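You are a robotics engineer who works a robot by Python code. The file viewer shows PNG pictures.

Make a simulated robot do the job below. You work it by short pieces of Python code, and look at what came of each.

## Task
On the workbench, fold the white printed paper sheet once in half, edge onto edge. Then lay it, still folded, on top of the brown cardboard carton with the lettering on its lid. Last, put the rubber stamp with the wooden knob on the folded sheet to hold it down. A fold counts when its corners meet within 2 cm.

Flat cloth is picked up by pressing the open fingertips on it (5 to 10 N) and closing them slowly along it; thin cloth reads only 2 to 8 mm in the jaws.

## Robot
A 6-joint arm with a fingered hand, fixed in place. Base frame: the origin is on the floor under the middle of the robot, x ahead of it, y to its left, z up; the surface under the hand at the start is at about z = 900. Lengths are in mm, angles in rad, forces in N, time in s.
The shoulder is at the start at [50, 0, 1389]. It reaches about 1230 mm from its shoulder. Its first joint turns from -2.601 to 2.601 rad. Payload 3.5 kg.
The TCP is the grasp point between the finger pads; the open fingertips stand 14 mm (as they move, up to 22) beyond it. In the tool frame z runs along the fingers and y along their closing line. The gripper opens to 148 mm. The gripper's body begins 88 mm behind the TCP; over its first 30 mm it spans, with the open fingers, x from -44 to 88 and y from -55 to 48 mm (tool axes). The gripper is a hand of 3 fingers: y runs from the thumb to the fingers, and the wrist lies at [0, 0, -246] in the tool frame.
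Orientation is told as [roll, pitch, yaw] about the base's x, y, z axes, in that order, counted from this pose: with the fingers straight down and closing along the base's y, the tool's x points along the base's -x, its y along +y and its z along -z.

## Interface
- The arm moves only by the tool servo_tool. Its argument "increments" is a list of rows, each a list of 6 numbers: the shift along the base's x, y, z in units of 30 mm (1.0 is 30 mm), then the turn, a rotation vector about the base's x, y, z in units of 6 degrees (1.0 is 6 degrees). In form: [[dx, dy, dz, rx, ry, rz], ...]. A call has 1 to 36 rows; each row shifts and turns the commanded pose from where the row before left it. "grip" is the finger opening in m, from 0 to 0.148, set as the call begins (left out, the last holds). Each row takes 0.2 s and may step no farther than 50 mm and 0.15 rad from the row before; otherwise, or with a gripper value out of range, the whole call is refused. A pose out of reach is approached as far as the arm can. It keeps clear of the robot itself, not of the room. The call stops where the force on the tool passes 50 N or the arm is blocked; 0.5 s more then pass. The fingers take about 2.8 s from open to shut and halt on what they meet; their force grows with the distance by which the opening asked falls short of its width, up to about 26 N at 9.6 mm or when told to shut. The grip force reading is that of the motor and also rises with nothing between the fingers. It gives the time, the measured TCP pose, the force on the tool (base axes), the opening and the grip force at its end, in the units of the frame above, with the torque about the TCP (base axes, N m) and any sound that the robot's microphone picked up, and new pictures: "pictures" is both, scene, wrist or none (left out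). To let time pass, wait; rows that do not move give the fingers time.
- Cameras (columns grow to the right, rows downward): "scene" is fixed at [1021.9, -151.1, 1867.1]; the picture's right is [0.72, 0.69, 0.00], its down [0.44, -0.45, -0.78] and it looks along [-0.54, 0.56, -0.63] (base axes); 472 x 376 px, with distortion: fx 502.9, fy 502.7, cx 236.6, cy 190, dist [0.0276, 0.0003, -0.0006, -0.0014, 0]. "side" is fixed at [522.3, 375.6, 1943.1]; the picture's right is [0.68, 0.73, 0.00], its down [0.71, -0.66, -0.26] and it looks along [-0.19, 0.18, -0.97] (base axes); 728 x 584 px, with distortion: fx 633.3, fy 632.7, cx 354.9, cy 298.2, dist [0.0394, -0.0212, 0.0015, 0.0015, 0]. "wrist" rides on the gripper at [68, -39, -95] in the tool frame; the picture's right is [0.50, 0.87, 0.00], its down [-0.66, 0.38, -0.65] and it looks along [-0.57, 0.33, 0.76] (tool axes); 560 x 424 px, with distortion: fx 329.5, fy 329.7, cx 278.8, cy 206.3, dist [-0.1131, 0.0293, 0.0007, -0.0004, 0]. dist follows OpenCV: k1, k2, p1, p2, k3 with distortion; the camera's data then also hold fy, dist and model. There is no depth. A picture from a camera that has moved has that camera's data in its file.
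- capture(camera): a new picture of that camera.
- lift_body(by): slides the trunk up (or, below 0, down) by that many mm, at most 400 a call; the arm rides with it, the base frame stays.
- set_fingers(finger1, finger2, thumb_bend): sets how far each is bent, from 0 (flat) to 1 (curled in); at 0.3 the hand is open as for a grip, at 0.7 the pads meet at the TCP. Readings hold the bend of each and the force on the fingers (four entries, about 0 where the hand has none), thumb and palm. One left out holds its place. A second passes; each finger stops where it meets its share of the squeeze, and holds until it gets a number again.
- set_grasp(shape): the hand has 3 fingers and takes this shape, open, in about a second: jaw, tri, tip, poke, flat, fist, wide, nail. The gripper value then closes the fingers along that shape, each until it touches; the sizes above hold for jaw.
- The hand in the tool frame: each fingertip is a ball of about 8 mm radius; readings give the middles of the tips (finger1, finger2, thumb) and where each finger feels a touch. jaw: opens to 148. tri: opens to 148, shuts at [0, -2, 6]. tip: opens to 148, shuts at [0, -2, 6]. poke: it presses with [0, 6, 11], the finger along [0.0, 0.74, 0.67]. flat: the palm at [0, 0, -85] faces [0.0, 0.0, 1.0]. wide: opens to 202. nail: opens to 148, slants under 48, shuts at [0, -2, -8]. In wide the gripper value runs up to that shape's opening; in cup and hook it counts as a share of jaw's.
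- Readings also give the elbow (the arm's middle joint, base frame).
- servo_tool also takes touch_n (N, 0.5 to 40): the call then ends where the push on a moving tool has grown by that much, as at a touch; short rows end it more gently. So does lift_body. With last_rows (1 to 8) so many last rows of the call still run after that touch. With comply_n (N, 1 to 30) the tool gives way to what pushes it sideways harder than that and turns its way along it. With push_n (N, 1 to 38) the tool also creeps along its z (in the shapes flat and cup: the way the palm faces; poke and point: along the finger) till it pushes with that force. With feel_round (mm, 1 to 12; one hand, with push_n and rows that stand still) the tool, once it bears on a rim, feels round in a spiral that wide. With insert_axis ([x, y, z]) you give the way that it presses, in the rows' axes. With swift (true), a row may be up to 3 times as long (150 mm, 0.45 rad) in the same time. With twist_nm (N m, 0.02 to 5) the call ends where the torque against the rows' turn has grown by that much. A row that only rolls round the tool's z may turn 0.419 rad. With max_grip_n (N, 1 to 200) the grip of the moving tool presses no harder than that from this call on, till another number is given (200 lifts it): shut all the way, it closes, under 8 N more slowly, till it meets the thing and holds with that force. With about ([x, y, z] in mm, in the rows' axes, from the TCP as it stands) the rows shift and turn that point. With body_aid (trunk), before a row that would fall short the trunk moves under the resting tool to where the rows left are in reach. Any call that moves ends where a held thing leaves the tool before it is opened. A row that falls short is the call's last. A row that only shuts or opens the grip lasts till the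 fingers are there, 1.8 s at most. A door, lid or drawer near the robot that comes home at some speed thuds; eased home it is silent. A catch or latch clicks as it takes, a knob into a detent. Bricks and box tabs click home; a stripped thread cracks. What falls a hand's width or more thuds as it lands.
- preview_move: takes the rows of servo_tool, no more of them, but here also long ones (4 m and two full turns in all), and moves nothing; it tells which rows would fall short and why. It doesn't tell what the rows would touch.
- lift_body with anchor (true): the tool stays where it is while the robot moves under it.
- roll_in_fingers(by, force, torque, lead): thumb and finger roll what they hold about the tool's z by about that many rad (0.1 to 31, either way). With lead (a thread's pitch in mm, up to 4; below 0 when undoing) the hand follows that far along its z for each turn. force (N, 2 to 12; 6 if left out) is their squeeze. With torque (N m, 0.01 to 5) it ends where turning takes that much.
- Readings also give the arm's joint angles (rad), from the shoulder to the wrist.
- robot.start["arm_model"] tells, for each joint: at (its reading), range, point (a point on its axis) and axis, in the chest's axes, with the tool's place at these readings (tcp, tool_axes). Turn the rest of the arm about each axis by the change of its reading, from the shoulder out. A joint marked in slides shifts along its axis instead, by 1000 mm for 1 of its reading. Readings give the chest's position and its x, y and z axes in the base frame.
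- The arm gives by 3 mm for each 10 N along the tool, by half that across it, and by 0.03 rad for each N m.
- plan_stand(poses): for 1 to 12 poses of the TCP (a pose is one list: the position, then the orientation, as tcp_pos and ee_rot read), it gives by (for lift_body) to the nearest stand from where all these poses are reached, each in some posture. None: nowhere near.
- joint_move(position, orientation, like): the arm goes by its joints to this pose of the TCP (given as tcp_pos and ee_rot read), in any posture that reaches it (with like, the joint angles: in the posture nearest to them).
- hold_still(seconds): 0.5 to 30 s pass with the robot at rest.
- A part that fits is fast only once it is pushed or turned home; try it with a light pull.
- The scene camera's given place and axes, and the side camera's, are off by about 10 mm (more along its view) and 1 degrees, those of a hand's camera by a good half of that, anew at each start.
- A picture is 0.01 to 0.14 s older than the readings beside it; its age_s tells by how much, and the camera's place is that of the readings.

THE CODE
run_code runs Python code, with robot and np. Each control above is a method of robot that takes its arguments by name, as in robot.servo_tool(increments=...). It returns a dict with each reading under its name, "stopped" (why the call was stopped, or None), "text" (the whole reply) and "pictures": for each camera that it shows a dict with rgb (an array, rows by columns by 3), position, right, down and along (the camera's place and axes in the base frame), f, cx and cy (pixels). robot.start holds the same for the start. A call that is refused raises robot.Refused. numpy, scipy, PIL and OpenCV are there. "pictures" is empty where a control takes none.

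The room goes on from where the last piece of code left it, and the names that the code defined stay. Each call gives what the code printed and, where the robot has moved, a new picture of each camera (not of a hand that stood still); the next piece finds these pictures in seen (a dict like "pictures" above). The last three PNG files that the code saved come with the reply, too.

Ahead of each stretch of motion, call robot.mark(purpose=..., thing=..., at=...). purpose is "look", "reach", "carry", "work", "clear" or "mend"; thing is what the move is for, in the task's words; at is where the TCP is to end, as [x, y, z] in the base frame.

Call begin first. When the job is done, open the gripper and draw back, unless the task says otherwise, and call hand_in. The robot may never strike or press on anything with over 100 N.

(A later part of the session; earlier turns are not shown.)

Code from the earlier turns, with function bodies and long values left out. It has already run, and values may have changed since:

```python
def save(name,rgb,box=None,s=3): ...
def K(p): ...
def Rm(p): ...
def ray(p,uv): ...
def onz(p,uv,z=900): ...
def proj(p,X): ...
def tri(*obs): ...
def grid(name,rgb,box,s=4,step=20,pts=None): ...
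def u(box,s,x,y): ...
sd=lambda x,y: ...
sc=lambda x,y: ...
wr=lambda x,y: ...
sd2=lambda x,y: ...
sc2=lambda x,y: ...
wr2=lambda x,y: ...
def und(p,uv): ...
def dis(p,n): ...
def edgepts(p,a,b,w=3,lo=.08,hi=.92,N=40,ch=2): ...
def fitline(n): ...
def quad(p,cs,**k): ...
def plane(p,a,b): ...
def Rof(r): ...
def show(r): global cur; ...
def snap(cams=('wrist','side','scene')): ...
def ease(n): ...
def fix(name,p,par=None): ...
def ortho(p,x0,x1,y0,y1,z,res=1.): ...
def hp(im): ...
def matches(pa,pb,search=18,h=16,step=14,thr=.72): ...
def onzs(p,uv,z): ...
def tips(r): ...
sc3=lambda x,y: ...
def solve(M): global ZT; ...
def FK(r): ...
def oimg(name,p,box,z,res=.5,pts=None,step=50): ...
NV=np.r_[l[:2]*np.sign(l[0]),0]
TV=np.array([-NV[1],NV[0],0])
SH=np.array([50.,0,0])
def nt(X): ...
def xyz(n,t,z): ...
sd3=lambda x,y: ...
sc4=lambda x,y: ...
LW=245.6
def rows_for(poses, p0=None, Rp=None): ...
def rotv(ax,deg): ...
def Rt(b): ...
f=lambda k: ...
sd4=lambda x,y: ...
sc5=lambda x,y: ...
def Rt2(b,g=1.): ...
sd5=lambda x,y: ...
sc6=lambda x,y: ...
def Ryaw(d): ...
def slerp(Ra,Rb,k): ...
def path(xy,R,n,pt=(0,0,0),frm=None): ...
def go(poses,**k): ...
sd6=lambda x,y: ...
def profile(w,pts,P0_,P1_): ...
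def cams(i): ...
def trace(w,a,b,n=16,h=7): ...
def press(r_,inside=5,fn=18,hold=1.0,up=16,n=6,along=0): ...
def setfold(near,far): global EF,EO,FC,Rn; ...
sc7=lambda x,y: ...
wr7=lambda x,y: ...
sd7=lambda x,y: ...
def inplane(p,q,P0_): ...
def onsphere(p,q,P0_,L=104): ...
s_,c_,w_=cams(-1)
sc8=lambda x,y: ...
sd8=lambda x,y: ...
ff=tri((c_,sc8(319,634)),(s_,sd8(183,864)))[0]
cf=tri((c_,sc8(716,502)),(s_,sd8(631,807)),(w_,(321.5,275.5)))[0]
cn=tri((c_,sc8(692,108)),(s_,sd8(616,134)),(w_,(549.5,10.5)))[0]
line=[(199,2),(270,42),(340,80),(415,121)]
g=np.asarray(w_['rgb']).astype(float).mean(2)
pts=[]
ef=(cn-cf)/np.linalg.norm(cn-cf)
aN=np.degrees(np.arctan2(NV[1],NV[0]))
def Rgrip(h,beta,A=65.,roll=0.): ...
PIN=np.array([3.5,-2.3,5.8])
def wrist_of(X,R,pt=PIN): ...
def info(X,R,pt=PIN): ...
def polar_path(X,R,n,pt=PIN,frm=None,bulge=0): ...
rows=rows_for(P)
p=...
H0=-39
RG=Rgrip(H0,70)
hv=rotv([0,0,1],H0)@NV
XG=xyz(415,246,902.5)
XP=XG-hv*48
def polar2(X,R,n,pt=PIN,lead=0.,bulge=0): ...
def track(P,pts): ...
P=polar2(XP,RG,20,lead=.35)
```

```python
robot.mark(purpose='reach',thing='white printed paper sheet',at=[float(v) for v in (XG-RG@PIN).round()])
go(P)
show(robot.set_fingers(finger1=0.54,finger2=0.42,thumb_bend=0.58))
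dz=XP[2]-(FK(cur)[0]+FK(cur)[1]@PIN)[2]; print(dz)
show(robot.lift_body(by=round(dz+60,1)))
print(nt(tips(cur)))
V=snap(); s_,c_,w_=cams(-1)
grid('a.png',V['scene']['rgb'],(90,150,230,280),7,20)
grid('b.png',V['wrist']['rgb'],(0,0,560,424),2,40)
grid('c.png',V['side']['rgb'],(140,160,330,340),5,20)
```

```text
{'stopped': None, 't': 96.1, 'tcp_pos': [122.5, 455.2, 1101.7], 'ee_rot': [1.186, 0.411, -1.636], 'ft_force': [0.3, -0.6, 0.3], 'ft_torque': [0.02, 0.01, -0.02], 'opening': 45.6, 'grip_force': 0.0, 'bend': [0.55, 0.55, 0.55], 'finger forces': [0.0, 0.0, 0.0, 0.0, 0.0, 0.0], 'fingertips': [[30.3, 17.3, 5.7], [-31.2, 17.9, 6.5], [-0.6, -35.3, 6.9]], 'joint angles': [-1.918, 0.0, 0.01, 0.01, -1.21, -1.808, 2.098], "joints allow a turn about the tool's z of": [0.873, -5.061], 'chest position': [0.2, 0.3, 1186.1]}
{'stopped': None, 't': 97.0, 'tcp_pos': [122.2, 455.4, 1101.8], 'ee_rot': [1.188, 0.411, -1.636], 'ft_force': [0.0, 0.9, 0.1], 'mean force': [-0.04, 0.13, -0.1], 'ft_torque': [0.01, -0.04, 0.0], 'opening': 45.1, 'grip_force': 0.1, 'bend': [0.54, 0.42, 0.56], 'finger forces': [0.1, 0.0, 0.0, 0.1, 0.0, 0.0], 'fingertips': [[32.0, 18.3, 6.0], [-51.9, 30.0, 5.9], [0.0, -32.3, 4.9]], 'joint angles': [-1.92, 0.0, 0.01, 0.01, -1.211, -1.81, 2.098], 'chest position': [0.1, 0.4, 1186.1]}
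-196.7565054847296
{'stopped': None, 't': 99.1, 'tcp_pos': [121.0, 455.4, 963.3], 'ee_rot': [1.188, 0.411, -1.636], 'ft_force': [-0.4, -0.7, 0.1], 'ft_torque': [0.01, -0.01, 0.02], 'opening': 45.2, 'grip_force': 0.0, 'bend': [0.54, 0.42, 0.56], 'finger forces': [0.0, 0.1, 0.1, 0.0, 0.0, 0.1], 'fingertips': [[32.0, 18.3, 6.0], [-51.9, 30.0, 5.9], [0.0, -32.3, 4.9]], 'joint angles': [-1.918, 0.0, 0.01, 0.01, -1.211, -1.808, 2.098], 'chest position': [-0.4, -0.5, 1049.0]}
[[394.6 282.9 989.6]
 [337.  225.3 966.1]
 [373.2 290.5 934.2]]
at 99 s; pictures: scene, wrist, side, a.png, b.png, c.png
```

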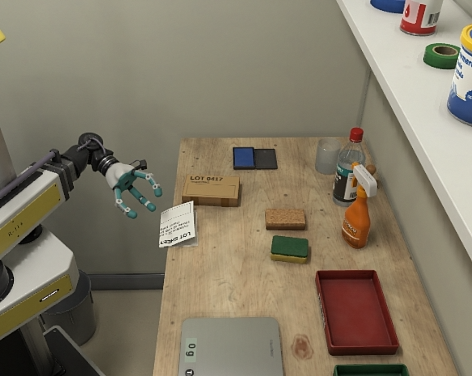

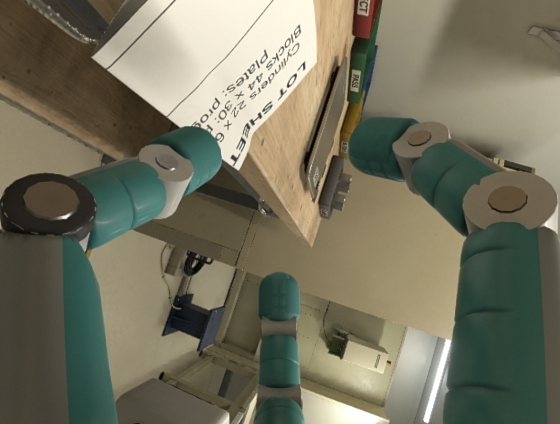

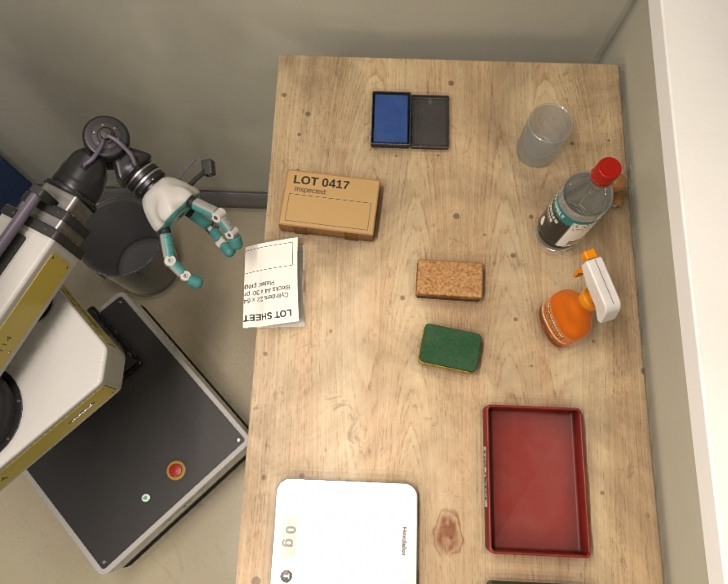

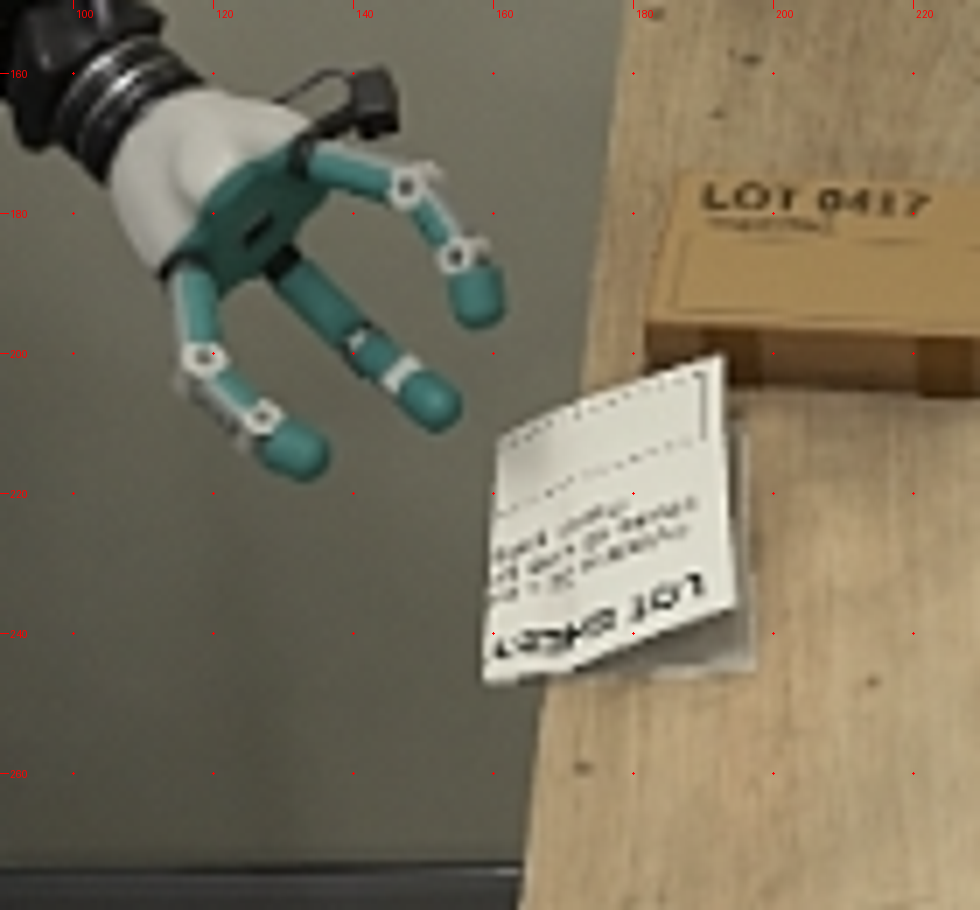

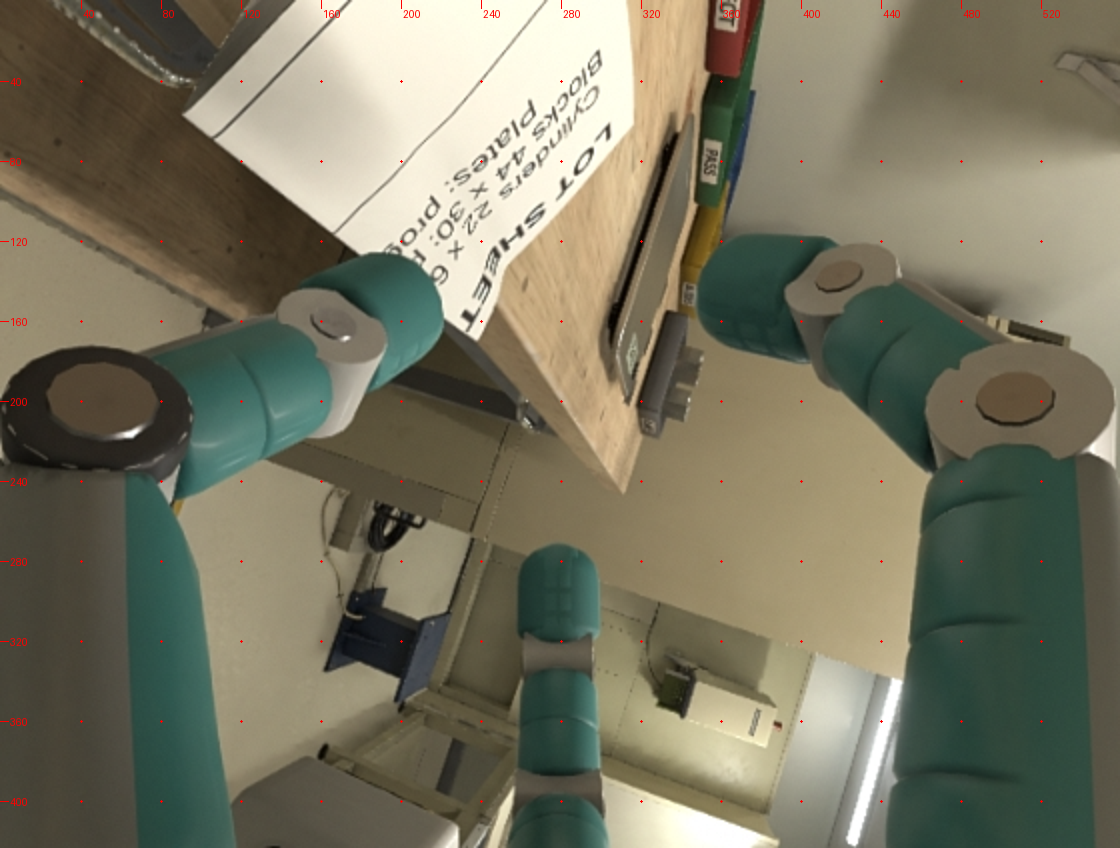

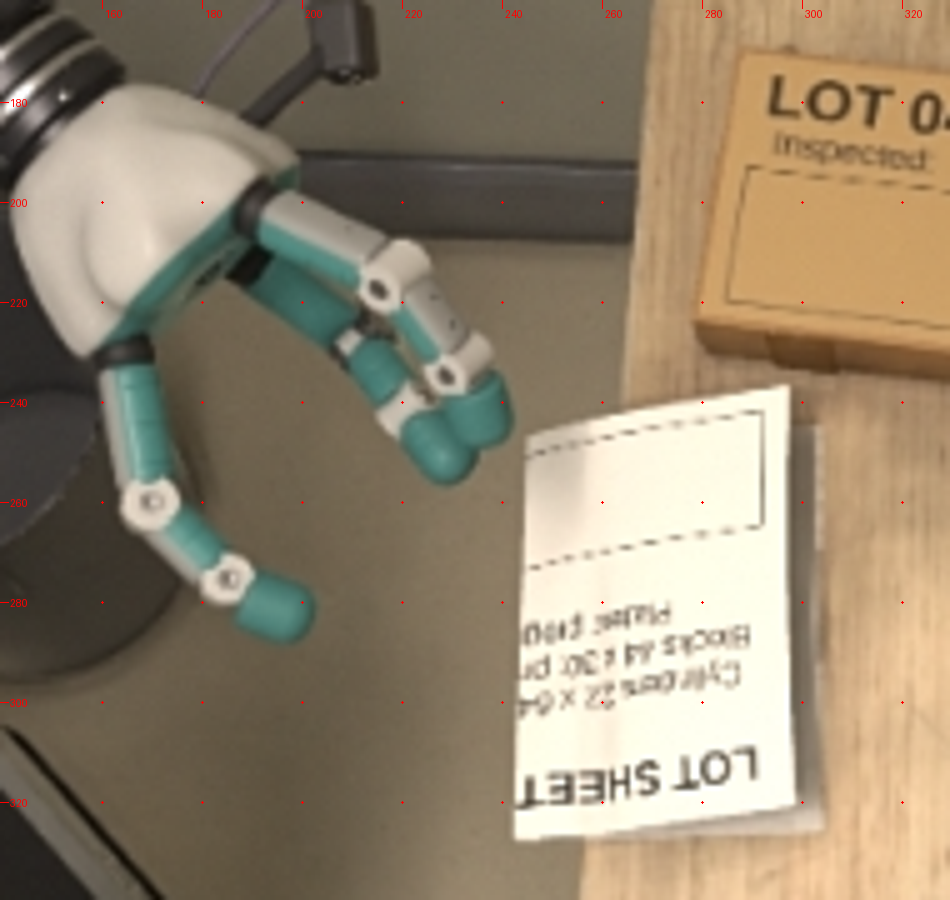

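```python
sd9=lambda x,y:u((140,160),5,x,y); sc9=lambda x,y:u((90,150),7,x,y)
fn=tri((s_,sd9(526,437)),(c_,sc9(497,437)),(w_,(91.5,58))); ff=tri((s_,sd9(514,839)),(c_,sc9(482,684)),(w_,(237.5,169)))
print(nt(fn[0]),fn[1],nt(ff[0]),ff[1])
print('line at fold',[nt(x) if i==0 else x for i,x in enumerate(tri((s_,sd9(523,570)),(c_,sc9(493,515)),(w_,(166,116))))])
print('table edge',nt(onzs(s_,[sd9(623,380),sd9(584,850)],900)))
print('tips seen',nt(tri((s_,sd9(443,453)),(c_,sc9(434,404)))[0]),nt(tri((s_,sd9(485,420)),(c_,sc9(478,302)))[0]))
```

```text
[397.3 313.7 900.3] [2.2, 2.0, 4.1] [407.  167.8 905.3] [1.9, 1.2, 1.9]
line at fold [array([400.6, 265. , 901.3]), [1.9, 1.7, 3.5]]
table edge [[431.2 338.  900. ]
 [431.1 167.6 900. ]]
tips seen [378.4 295.5 934.7] [403.3 284.8 996.1]
at 99 s; pictures: none, as the robot has not moved
```

```python
T=tips(cur)
grid('a.png',V['scene']['rgb'],(110,165,180,230),13,20,pts=proj(c_,T))
grid('c.png',V['side']['rgb'],(170,200,270,300),9,20,pts=proj(s_,T))
grid('b.png',V['wrist']['rgb'],(100,80,460,340),3,20,pts=proj(w_,T))
print(V['wrist']['position'],FK(cur)[0]+FK(cur)[1]@np.array([68,-39,-95]))
```

```text
[ 24.2 525.1 992.2] [ 22.6 524.6 989.8]
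at 99 s; pictures: a.png, c.png, b.png
```

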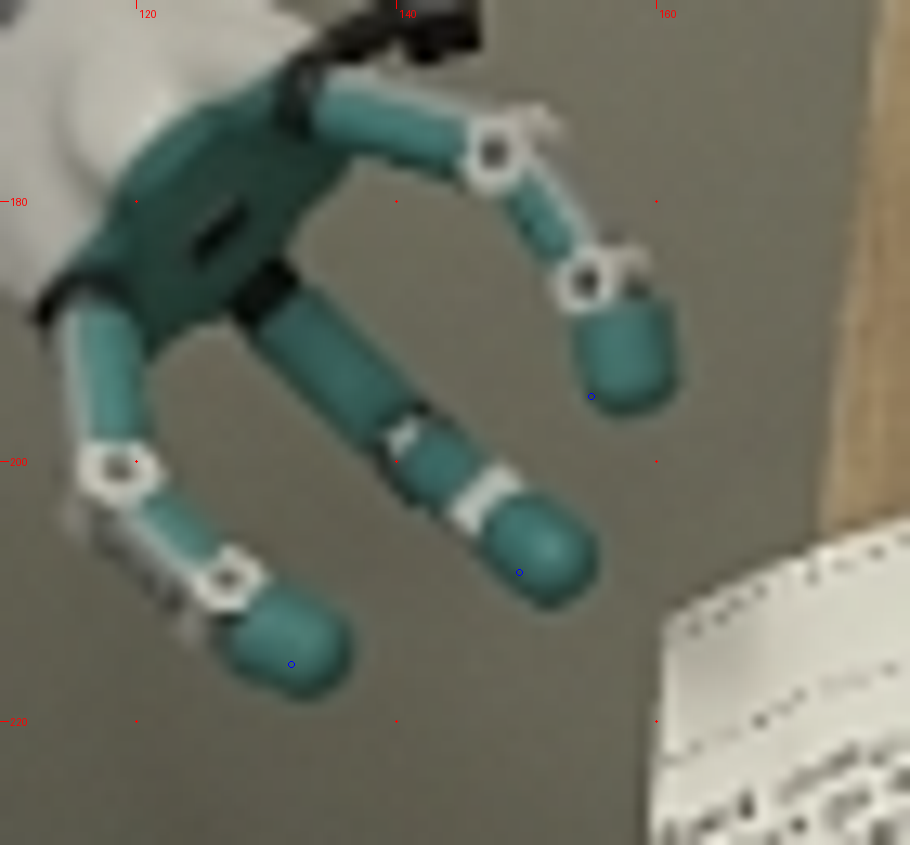

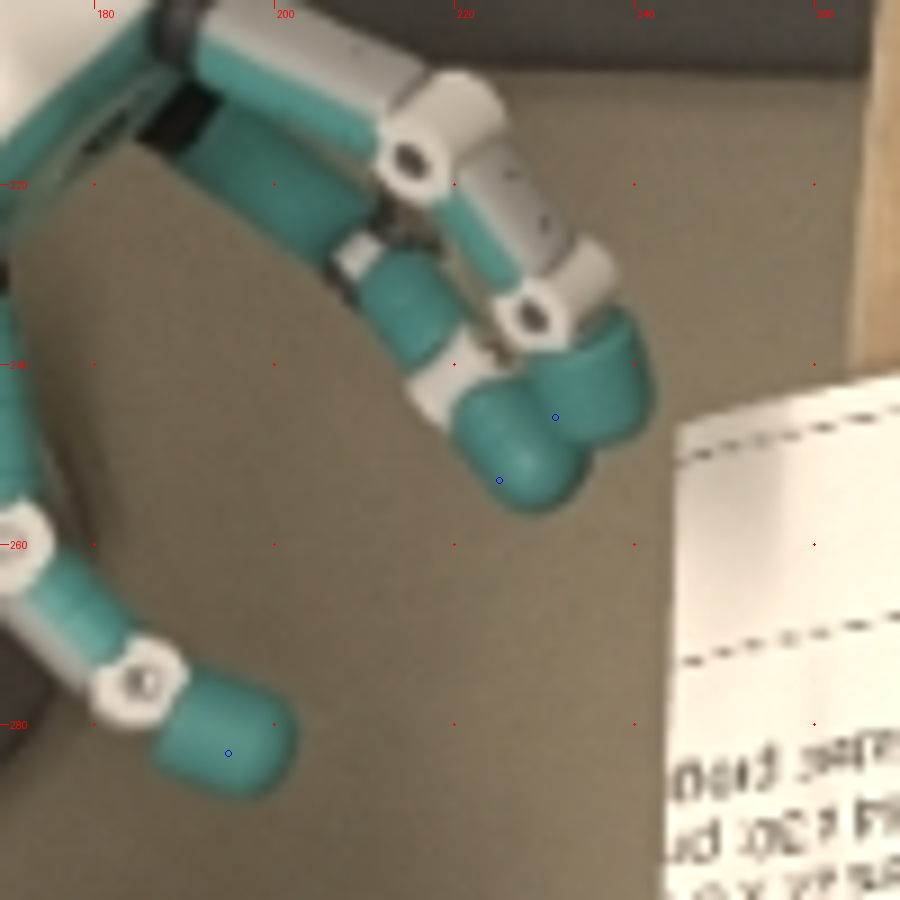

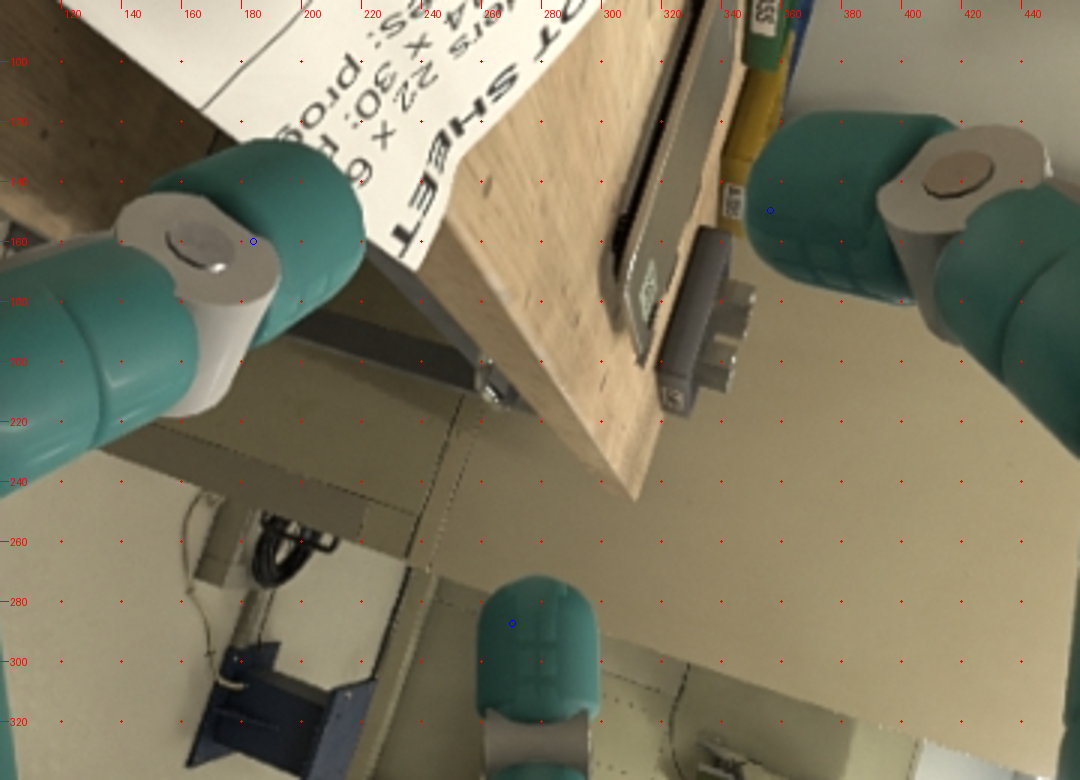

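```python
XG=xyz(411.5,246,902.)
dz=XG[2]-(FK(cur)[0]+FK(cur)[1]@PIN)[2]; print(dz)
show(robot.lift_body(by=round(dz,1)))
go(path(XG,RG,6,pt=PIN),touch_n=4)
print(nt(tips(cur)))
V=snap(); s_,c_,w_=cams(-1)
grid('a.png',V['scene']['rgb'],(110,180,210,270),10,20)
grid('b.png',V['wrist']['rgb'],(0,0,560,424),2,40)
grid('c.png',V['side']['rgb'],(190,220,320,340),7,20)
```

```text
-58.75650548472959
{'stopped': None, 't': 100.3, 'tcp_pos': [123.4, 456.4, 905.8], 'ee_rot': [1.191, 0.411, -1.637], 'ft_force': [0.7, -0.2, -0.2], 'ft_torque': [-0.03, 0.02, -0.02], 'opening': 45.2, 'grip_force': 0.1, 'bend': [0.54, 0.42, 0.56], 'finger forces': [0.0, 0.0, 0.1, 0.0, 0.1, 0.1], 'fingertips': [[32.0, 18.3, 6.0], [-51.9, 30.0, 5.9], [0.0, -32.3, 4.9]], 'joint angles': [-1.918, 0.0, 0.01, 0.01, -1.211, -1.81, 2.098], 'chest position': [-0.1, -0.1, 991.2]}
{'stopped': None, 't': 102.5, 'tcp_pos': [167.9, 458.4, 905.2], 'ee_rot': [1.184, 0.407, -1.637], 'ft_force': [-0.7, 0.1, 0.1], 'ft_torque': [0.04, 0.04, 0.0], 'opening': 45.2, 'grip_force': 0.1, 'bend': [0.54, 0.42, 0.56], 'finger forces': [0.1, 0.0, 0.0, 0.1, 0.0, 0.0], 'fingertips': [[32.0, 18.3, 6.0], [-51.9, 30.0, 5.9], [0.0, -32.3, 4.9]], 'joint angles': [-1.822, 0.0, 0.005, 0.005, -1.215, -1.719, 2.063], "joints allow a turn about the tool's z of": [0.873, -5.061], 'chest position': [-0.1, -0.1, 991.3]}
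[[430.4 252.3 931.4]
 [372.7 194.7 908.1]
 [408.7 259.9 876. ]]
at 103 s; pictures: scene, wrist, side, a.png, b.png, c.png
```

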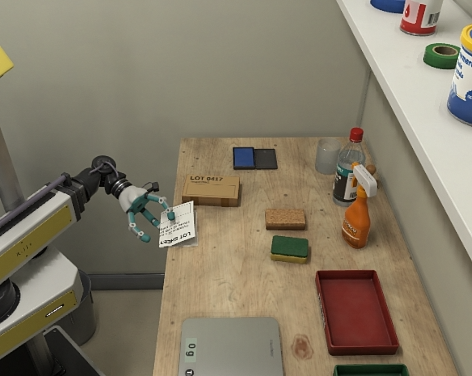

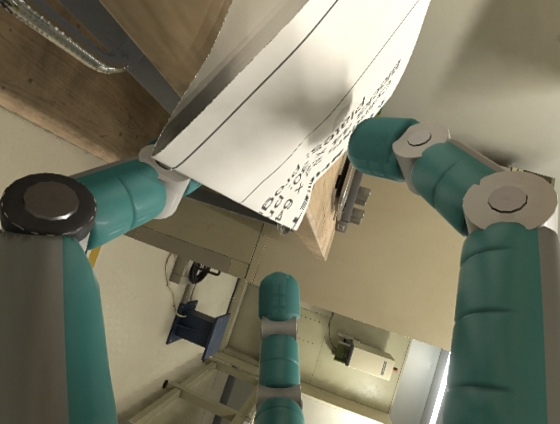

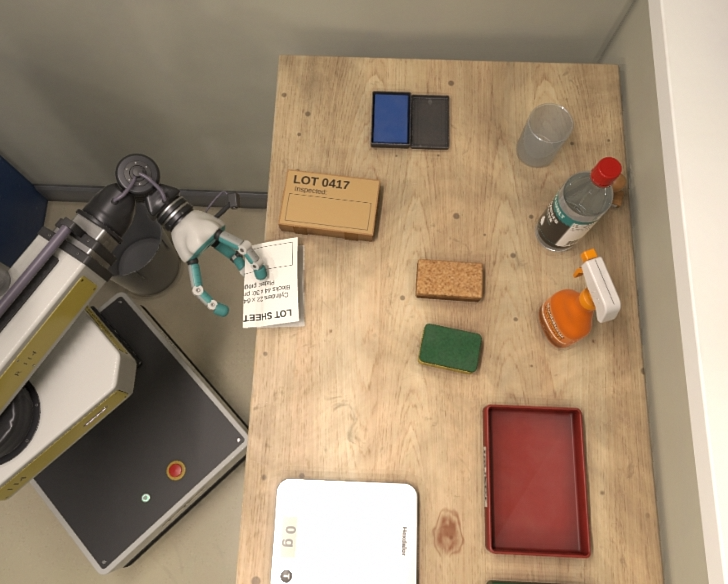

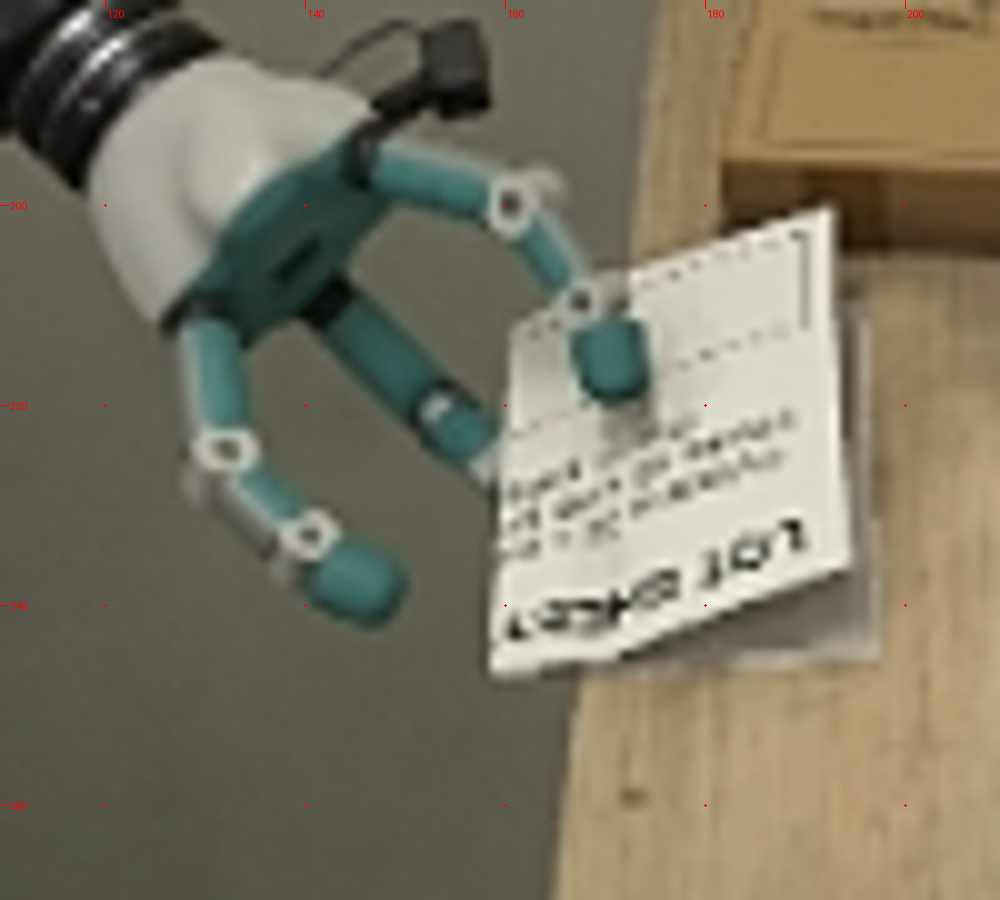

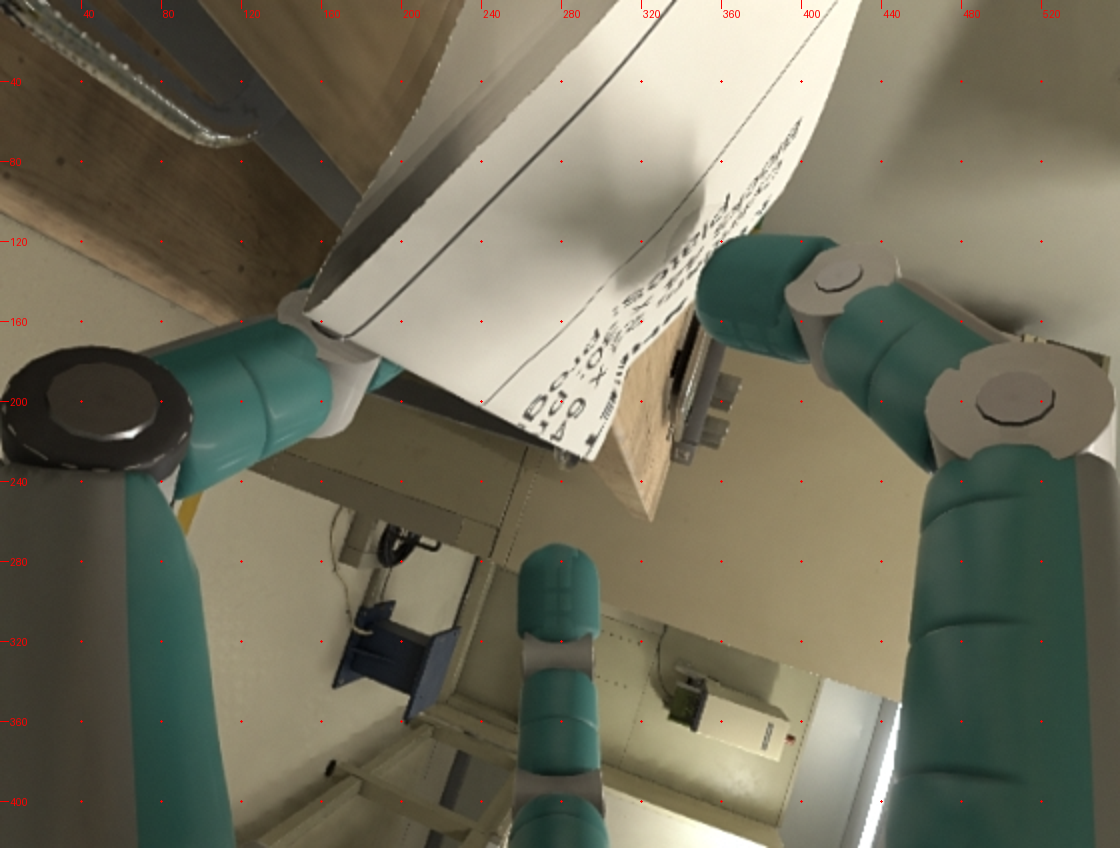

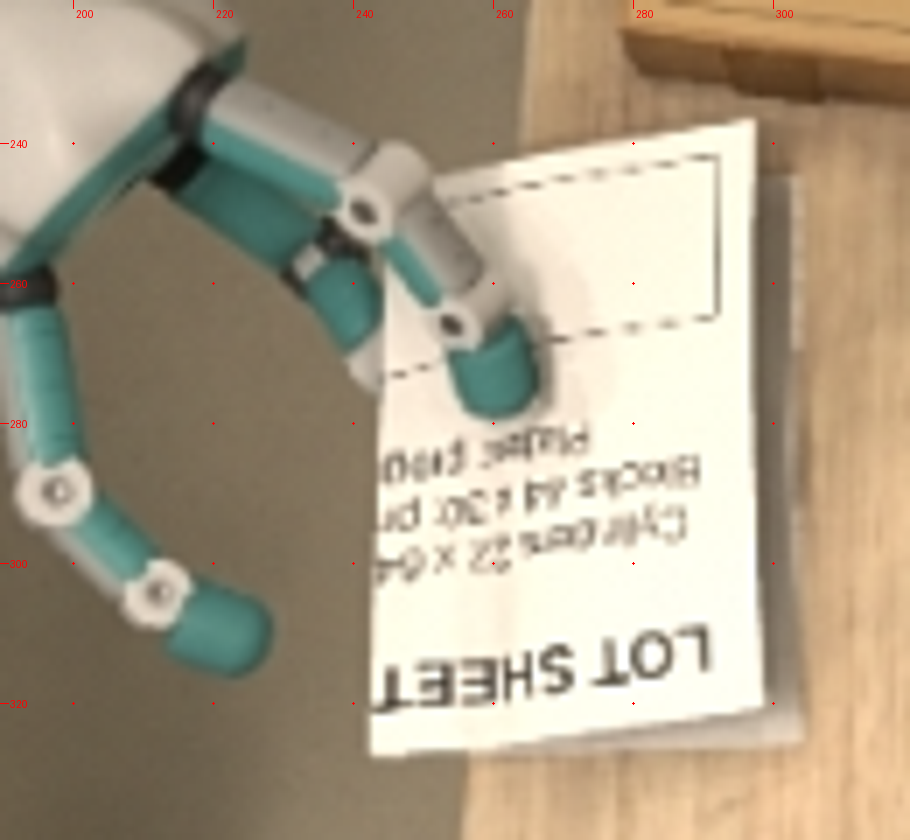

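```python
show(robot.set_fingers(finger1=0.725,thumb_bend=0.705))
V=snap(); s_,c_,w_=cams(-1)
print(nt(tips(cur)))
grid('a.png',V['scene']['rgb'],(110,180,210,270),10,20)
grid('b.png',V['wrist']['rgb'],(0,0,560,424),2,40)
grid('c.png',V['side']['rgb'],(190,220,320,340),7,20)
```

```text
{'stopped': None, 't': 103.8, 'tcp_pos': [167.5, 458.4, 905.3], 'ee_rot': [1.186, 0.41, -1.637], 'ft_force': [0.6, -0.1, 0.4], 'mean force': [-0.15, 0.07, 0.31], 'ft_torque': [-0.01, -0.03, 0.01], 'opening': 1.0, 'grip_force': 0.0, 'bend': [0.7, 0.42, 0.7], 'finger forces': [0.0, 0.0, 0.1, 0.0, 0.0, 0.0], 'fingertips': [[8.5, 4.7, 4.6], [-51.9, 30.0, 5.9], [0.1, -8.9, 5.8]], 'joint angles': [-1.824, 0.0, 0.005, 0.005, -1.215, -1.719, 2.063], 'chest position': [-0.1, -0.1, 991.3]}
[[413.3 246.1 911.1]
 [372.4 195.  908.1]
 [408.7 247.4 895.8]]
at 104 s; pictures: scene, wrist, side, a.png, b.png, c.png
```

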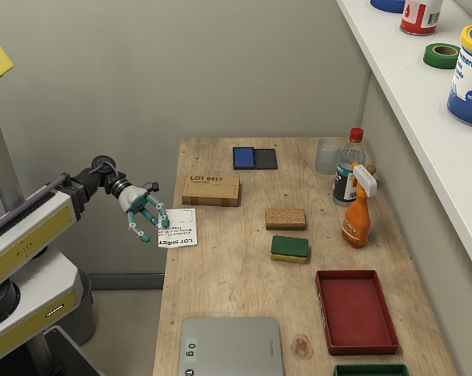

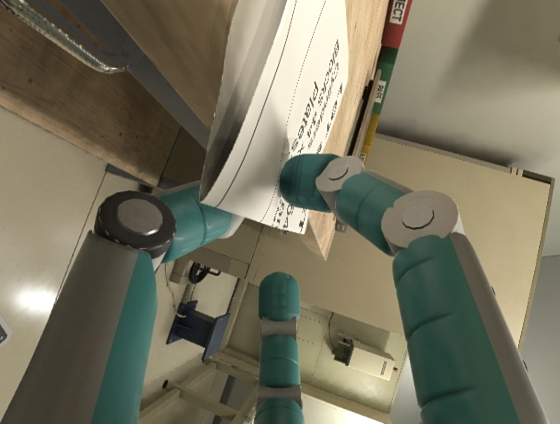

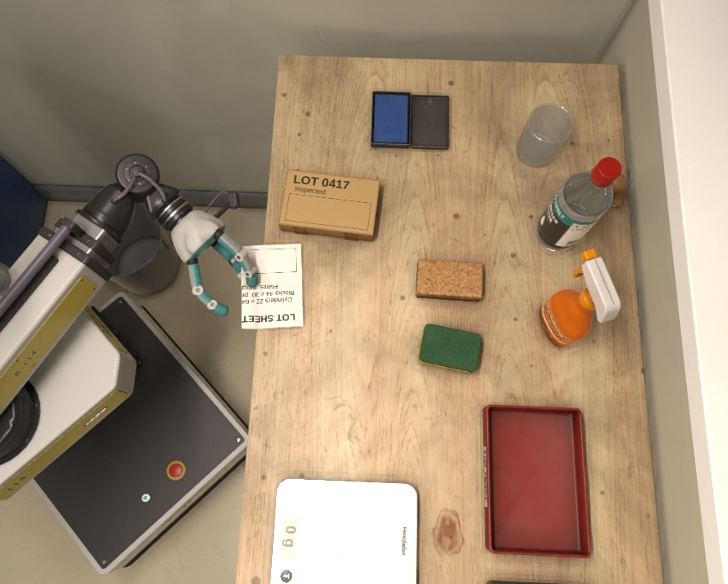

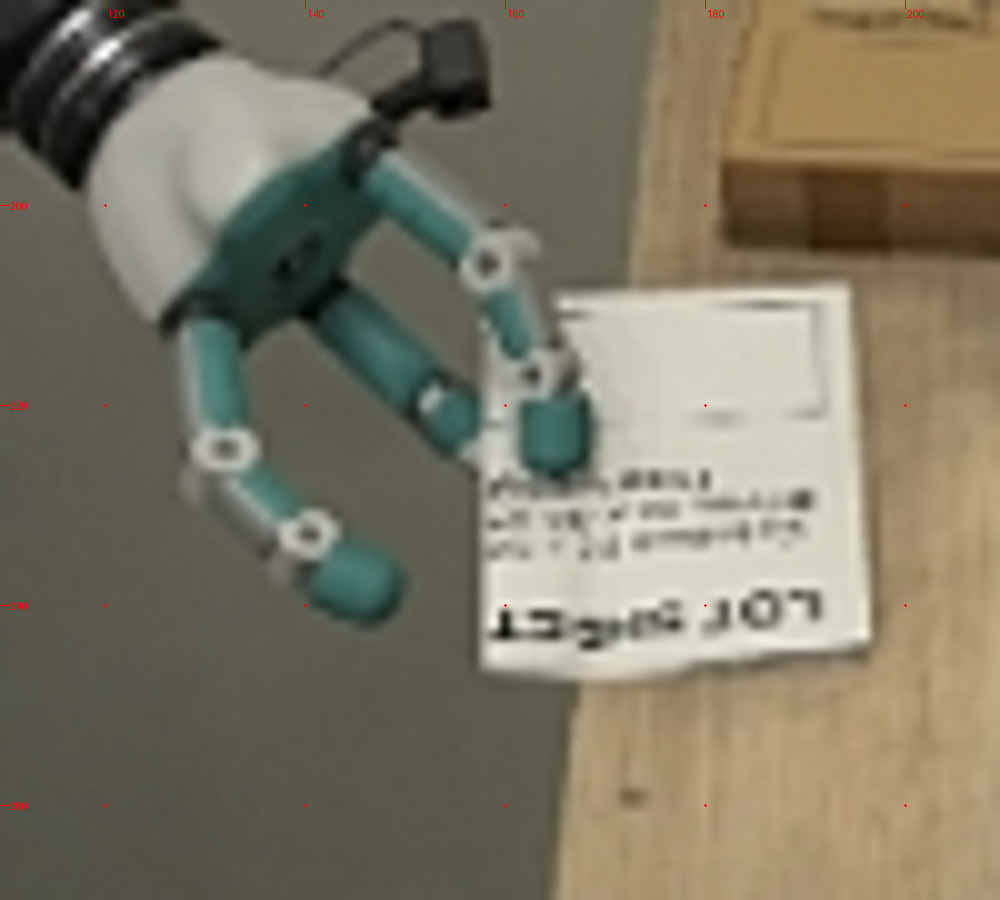

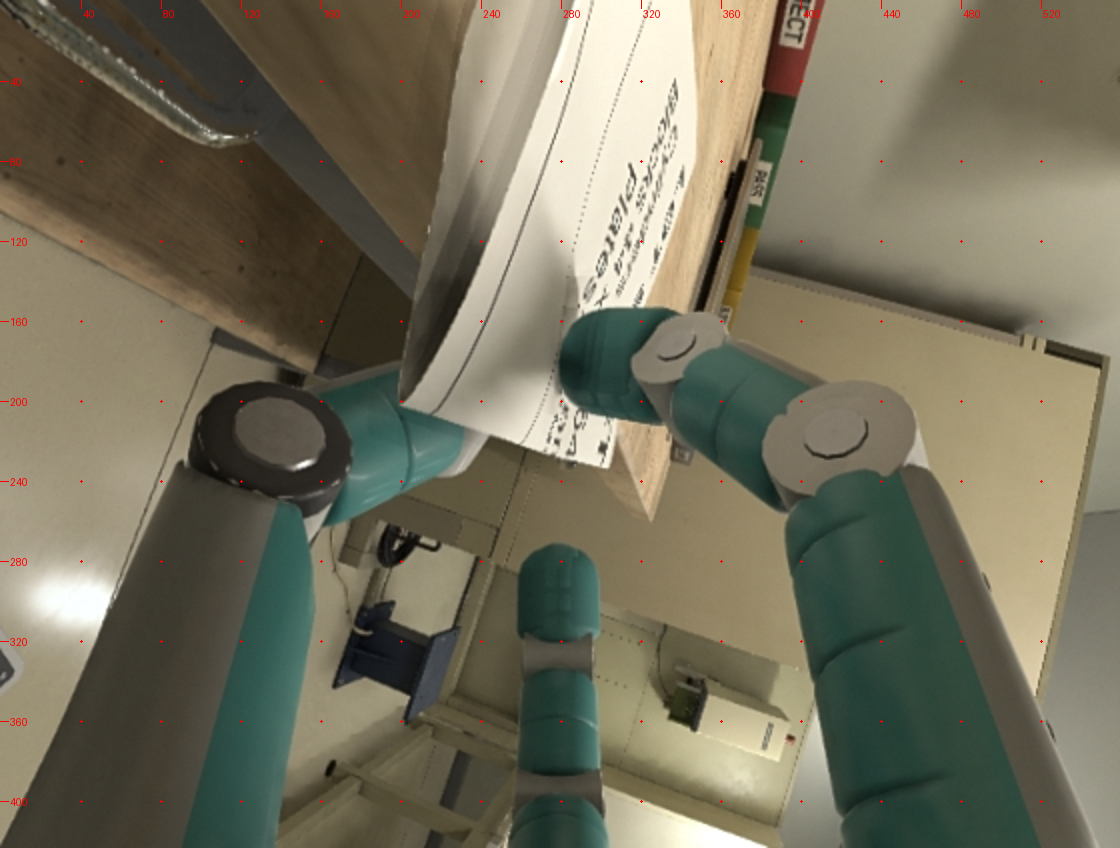

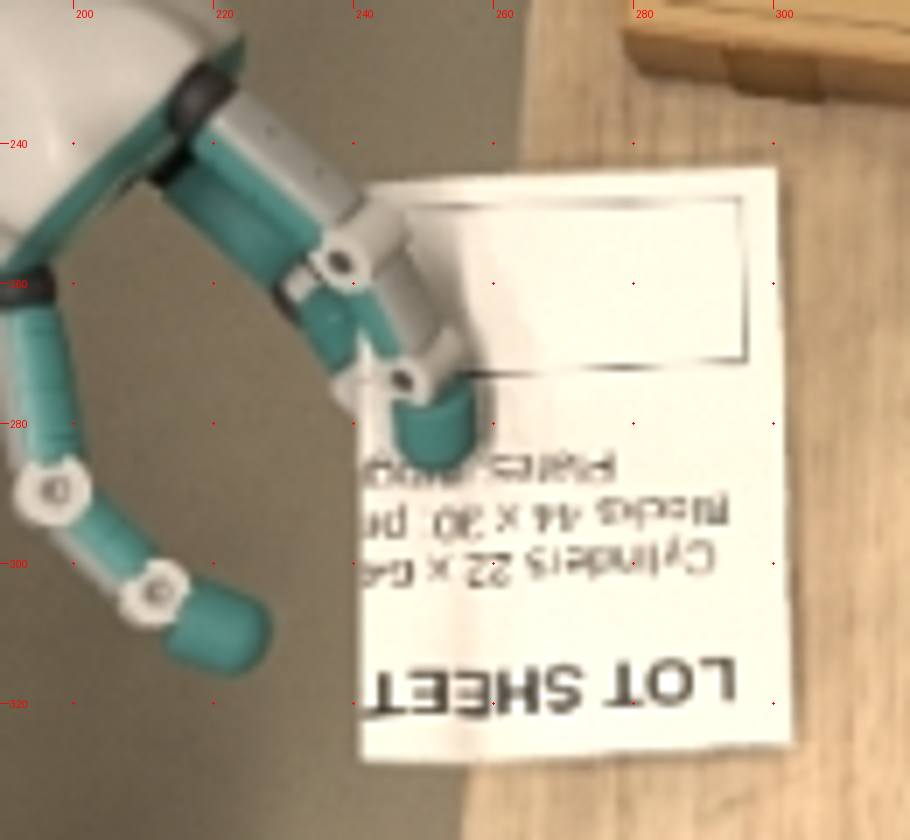

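```python
show(robot.set_fingers(finger1=0.73,thumb_bend=0.715))
robot.mark(purpose='carry',thing='white printed paper sheet',at=[float(v) for v in xyz(546,324,942).round()])
show(robot.lift_body(by=45))
V=snap(); s_,c_,w_=cams(-1)
print(nt(tips(cur)))
grid('a.png',V['scene']['rgb'],(110,170,210,260),10,20)
grid('c.png',V['side']['rgb'],(190,210,320,340),7,20)
```

```text
{'stopped': None, 't': 104.7, 'tcp_pos': [167.5, 458.4, 905.3], 'ee_rot': [1.186, 0.41, -1.637], 'ft_force': [0.1, 0.4, -0.1], 'mean force': [-0.21, -0.02, 0.07], 'ft_torque': [-0.01, 0.0, 0.02], 'opening': 0.6, 'grip_force': 0.1, 'bend': [0.7, 0.42, 0.7], 'finger forces': [0.0, 0.0, 0.1, 0.1, 0.0, 0.1], 'fingertips': [[7.7, 5.3, 5.2], [-51.9, 30.0, 5.9], [0.1, -8.9, 5.8]], 'joint angles': [-1.824, 0.0, 0.005, 0.005, -1.215, -1.719, 2.063], 'chest position': [-0.1, -0.1, 991.3]}
{'stopped': None, 't': 105.6, 'tcp_pos': [166.6, 459.4, 950.4], 'ee_rot': [1.183, 0.405, -1.639], 'ft_force': [0.6, -0.1, -0.3], 'ft_torque': [-0.02, -0.02, -0.02], 'opening': 0.6, 'grip_force': 0.1, 'bend': [0.7, 0.42, 0.7], 'finger forces': [0.0, 0.0, 0.0, 0.1, 0.0, 0.0], 'fingertips': [[7.7, 5.3, 5.2], [-51.9, 30.0, 5.9], [0.1, -8.9, 5.8]], 'joint angles': [-1.822, 0.0, 0.005, 0.005, -1.211, -1.721, 2.059], 'chest position': [-0.2, -1.2, 1035.8]}
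[[413.2 246.3 956.1]
 [372.4 196.4 953.4]
 [408.7 248.7 940.9]]
at 106 s; pictures: scene, wrist, side, a.png, c.png
```

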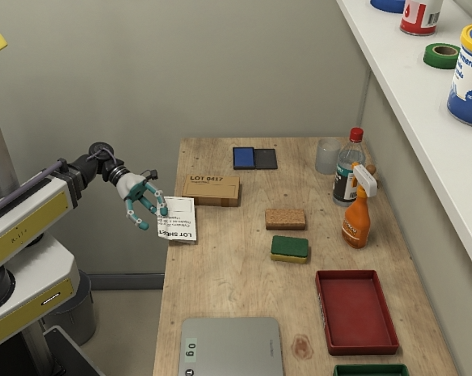

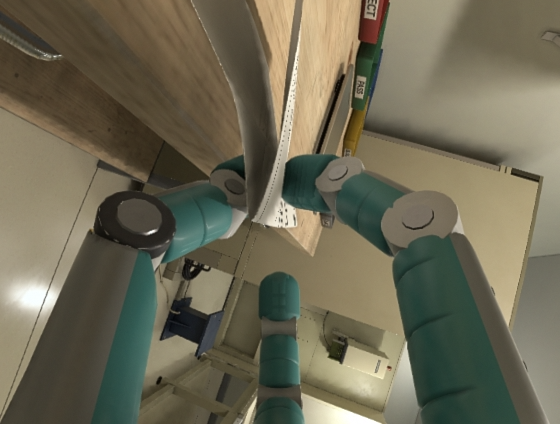

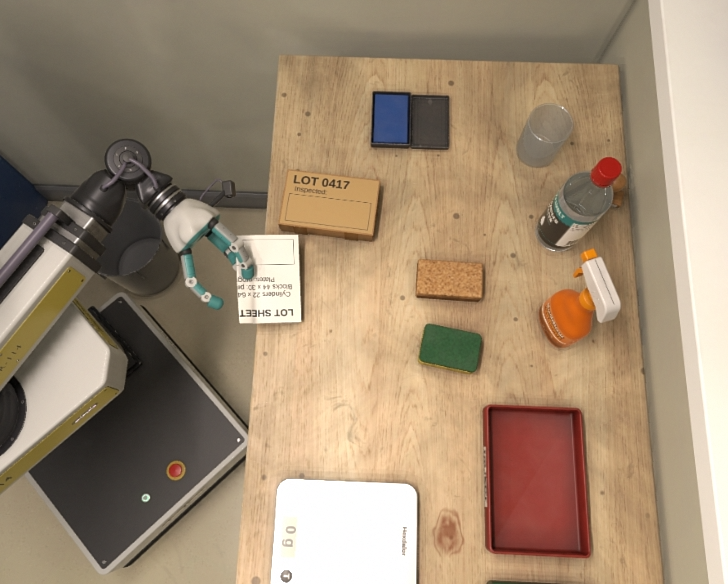

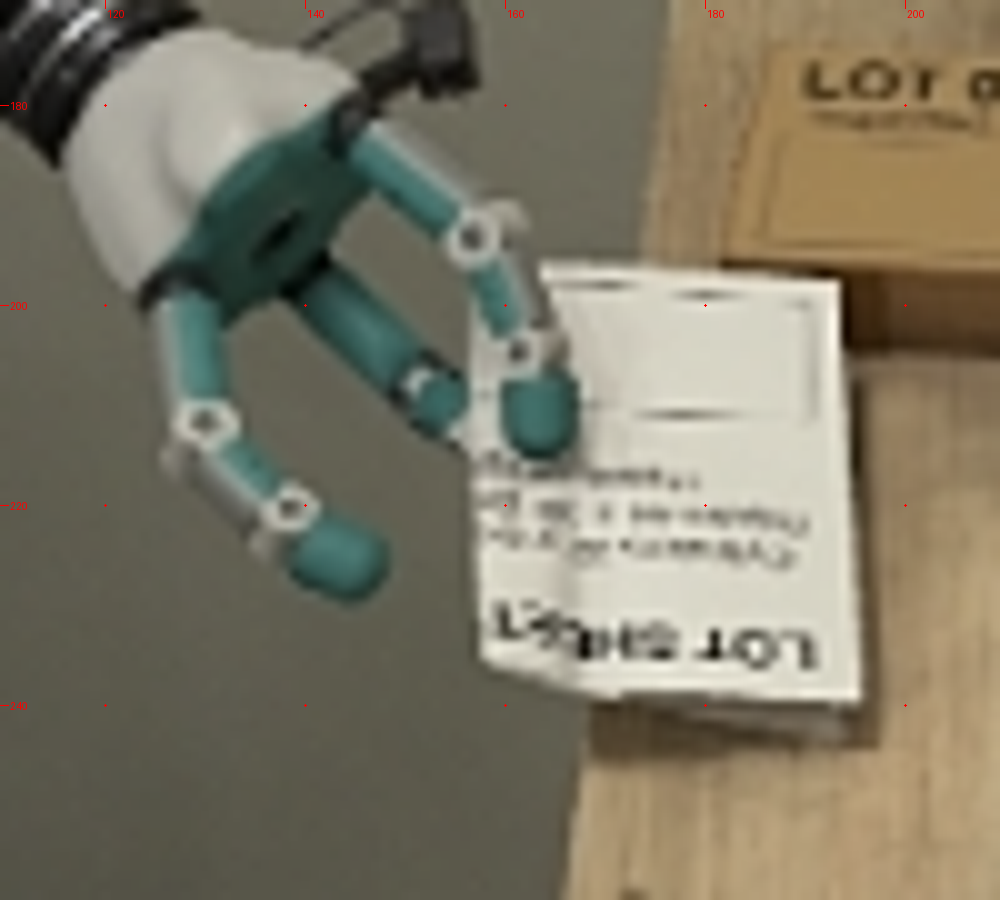

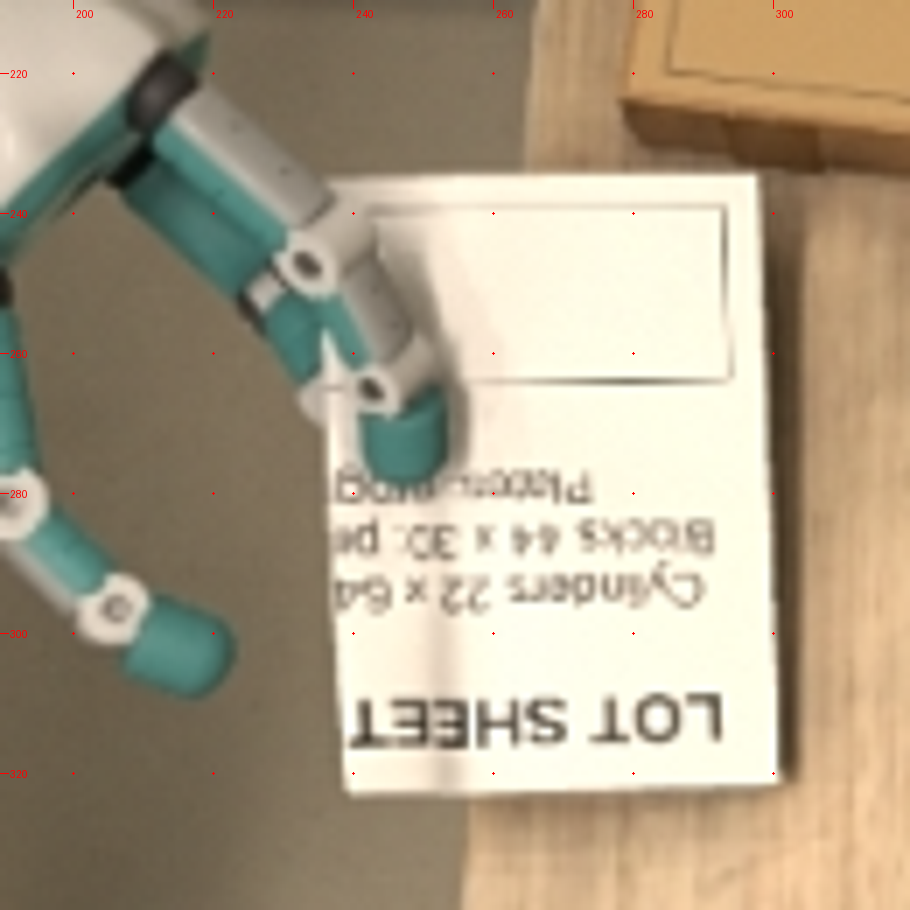

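```python
sdA=lambda x,y:u((190,210),7,x,y); scA=lambda x,y:u((110,170),10,x,y)
pts={'fold -t':(sdA(347,794),scA(481,660)),'top -t':(sdA(781,785),scA(860,699)),'top +t':(sdA(757,173),scA(839,282))}
SP={}
for k,(a_,b_) in pts.items():
    X,e_=tri((s_,a_),(c_,b_)); SP[k]=X; print(k,nt(X),e_)
print('low -t',[nt(onz(c_,scA(845,741),z)) for z in (905,912,920)])
p0,Rc=FK(cur)
SP['fold +t']=SP['fold -t']+SP['top +t']-SP['top -t']
ST=np.array([Rc.T@(SP[k]-p0) for k in ('fold -t','top -t','top +t','fold +t')])
PIN=(np.array(cur['fingertips'][0])+np.array(cur['fingertips'][2]))/2; print(PIN)
e=SP['top +t']-SP['top -t']; print('sheet yaw',np.degrees(np.arctan2(-e@NV,e@TV)))
# candidates for the placing
for h,beta,roll in [(40,50,0),(40,55,0),(40,55,-10),(40,55,10),(40,52,15),(40,52,20),(45,55,15),(45,58,20)]:
    R=Rgrip(h,beta,roll=roll); X=xyz(546,326,940); Q=nt(X-R@PIN+ST@R.T)
    e=Q[1]-Q[2]; print(h,beta,roll,info(X,R,PIN)[1:],Q.round().ravel(),'yaw',np.degrees(np.arctan2(e[1],e[0])).round(1))
```

```text
fold -t [409.8 166.3 948.3] [0.5, 0.5]
top -t [506.9 179.1 920.1] [0.6, 0.6]
top +t [495.3 325.2 943.8] [0.5, 0.5]
low -t [array([501.8, 178.5, 905. ]), array([502.3, 171.5, 912. ]), array([503. , 163.5, 920. ])]
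[ 3.9 -1.8  5.5]
sheet yaw 4.566323873445308
40 50 0 (448, 42) [623. 307. 923. 619. 397. 874. 484. 422. 930. 488. 333. 979.] yaw -10.6
40 55 0 (435, 37) [624. 308. 927. 623. 400. 883. 485. 423. 932. 486. 331. 976.] yaw -9.2
40 55 -10 (435, 37) [620. 303. 918. 625. 399. 884. 494. 428. 948. 490. 332. 982.] yaw -12.8
40 55 10 (436, 37) [626. 315. 936. 621. 401. 882. 477. 414. 915. 482. 328. 970.] yaw -5.1
40 52 15 (443, 40) [627. 319. 937. 617. 400. 875. 472. 408. 908. 482. 327. 969.] yaw -3.2
40 52 20 (444, 40) [627. 323. 941. 616. 400. 875. 470. 402. 900. 481. 325. 966.] yaw -0.7
45 55 15 (441, 40) [627. 326. 940. 613. 408. 881. 467. 402. 907. 481. 321. 967.] yaw 2.2
45 58 20 (435, 38) [627. 330. 947. 614. 410. 886. 466. 398. 899. 479. 318. 961.] yaw 4.8
at 106 s; pictures: none, as the robot has not moved
```

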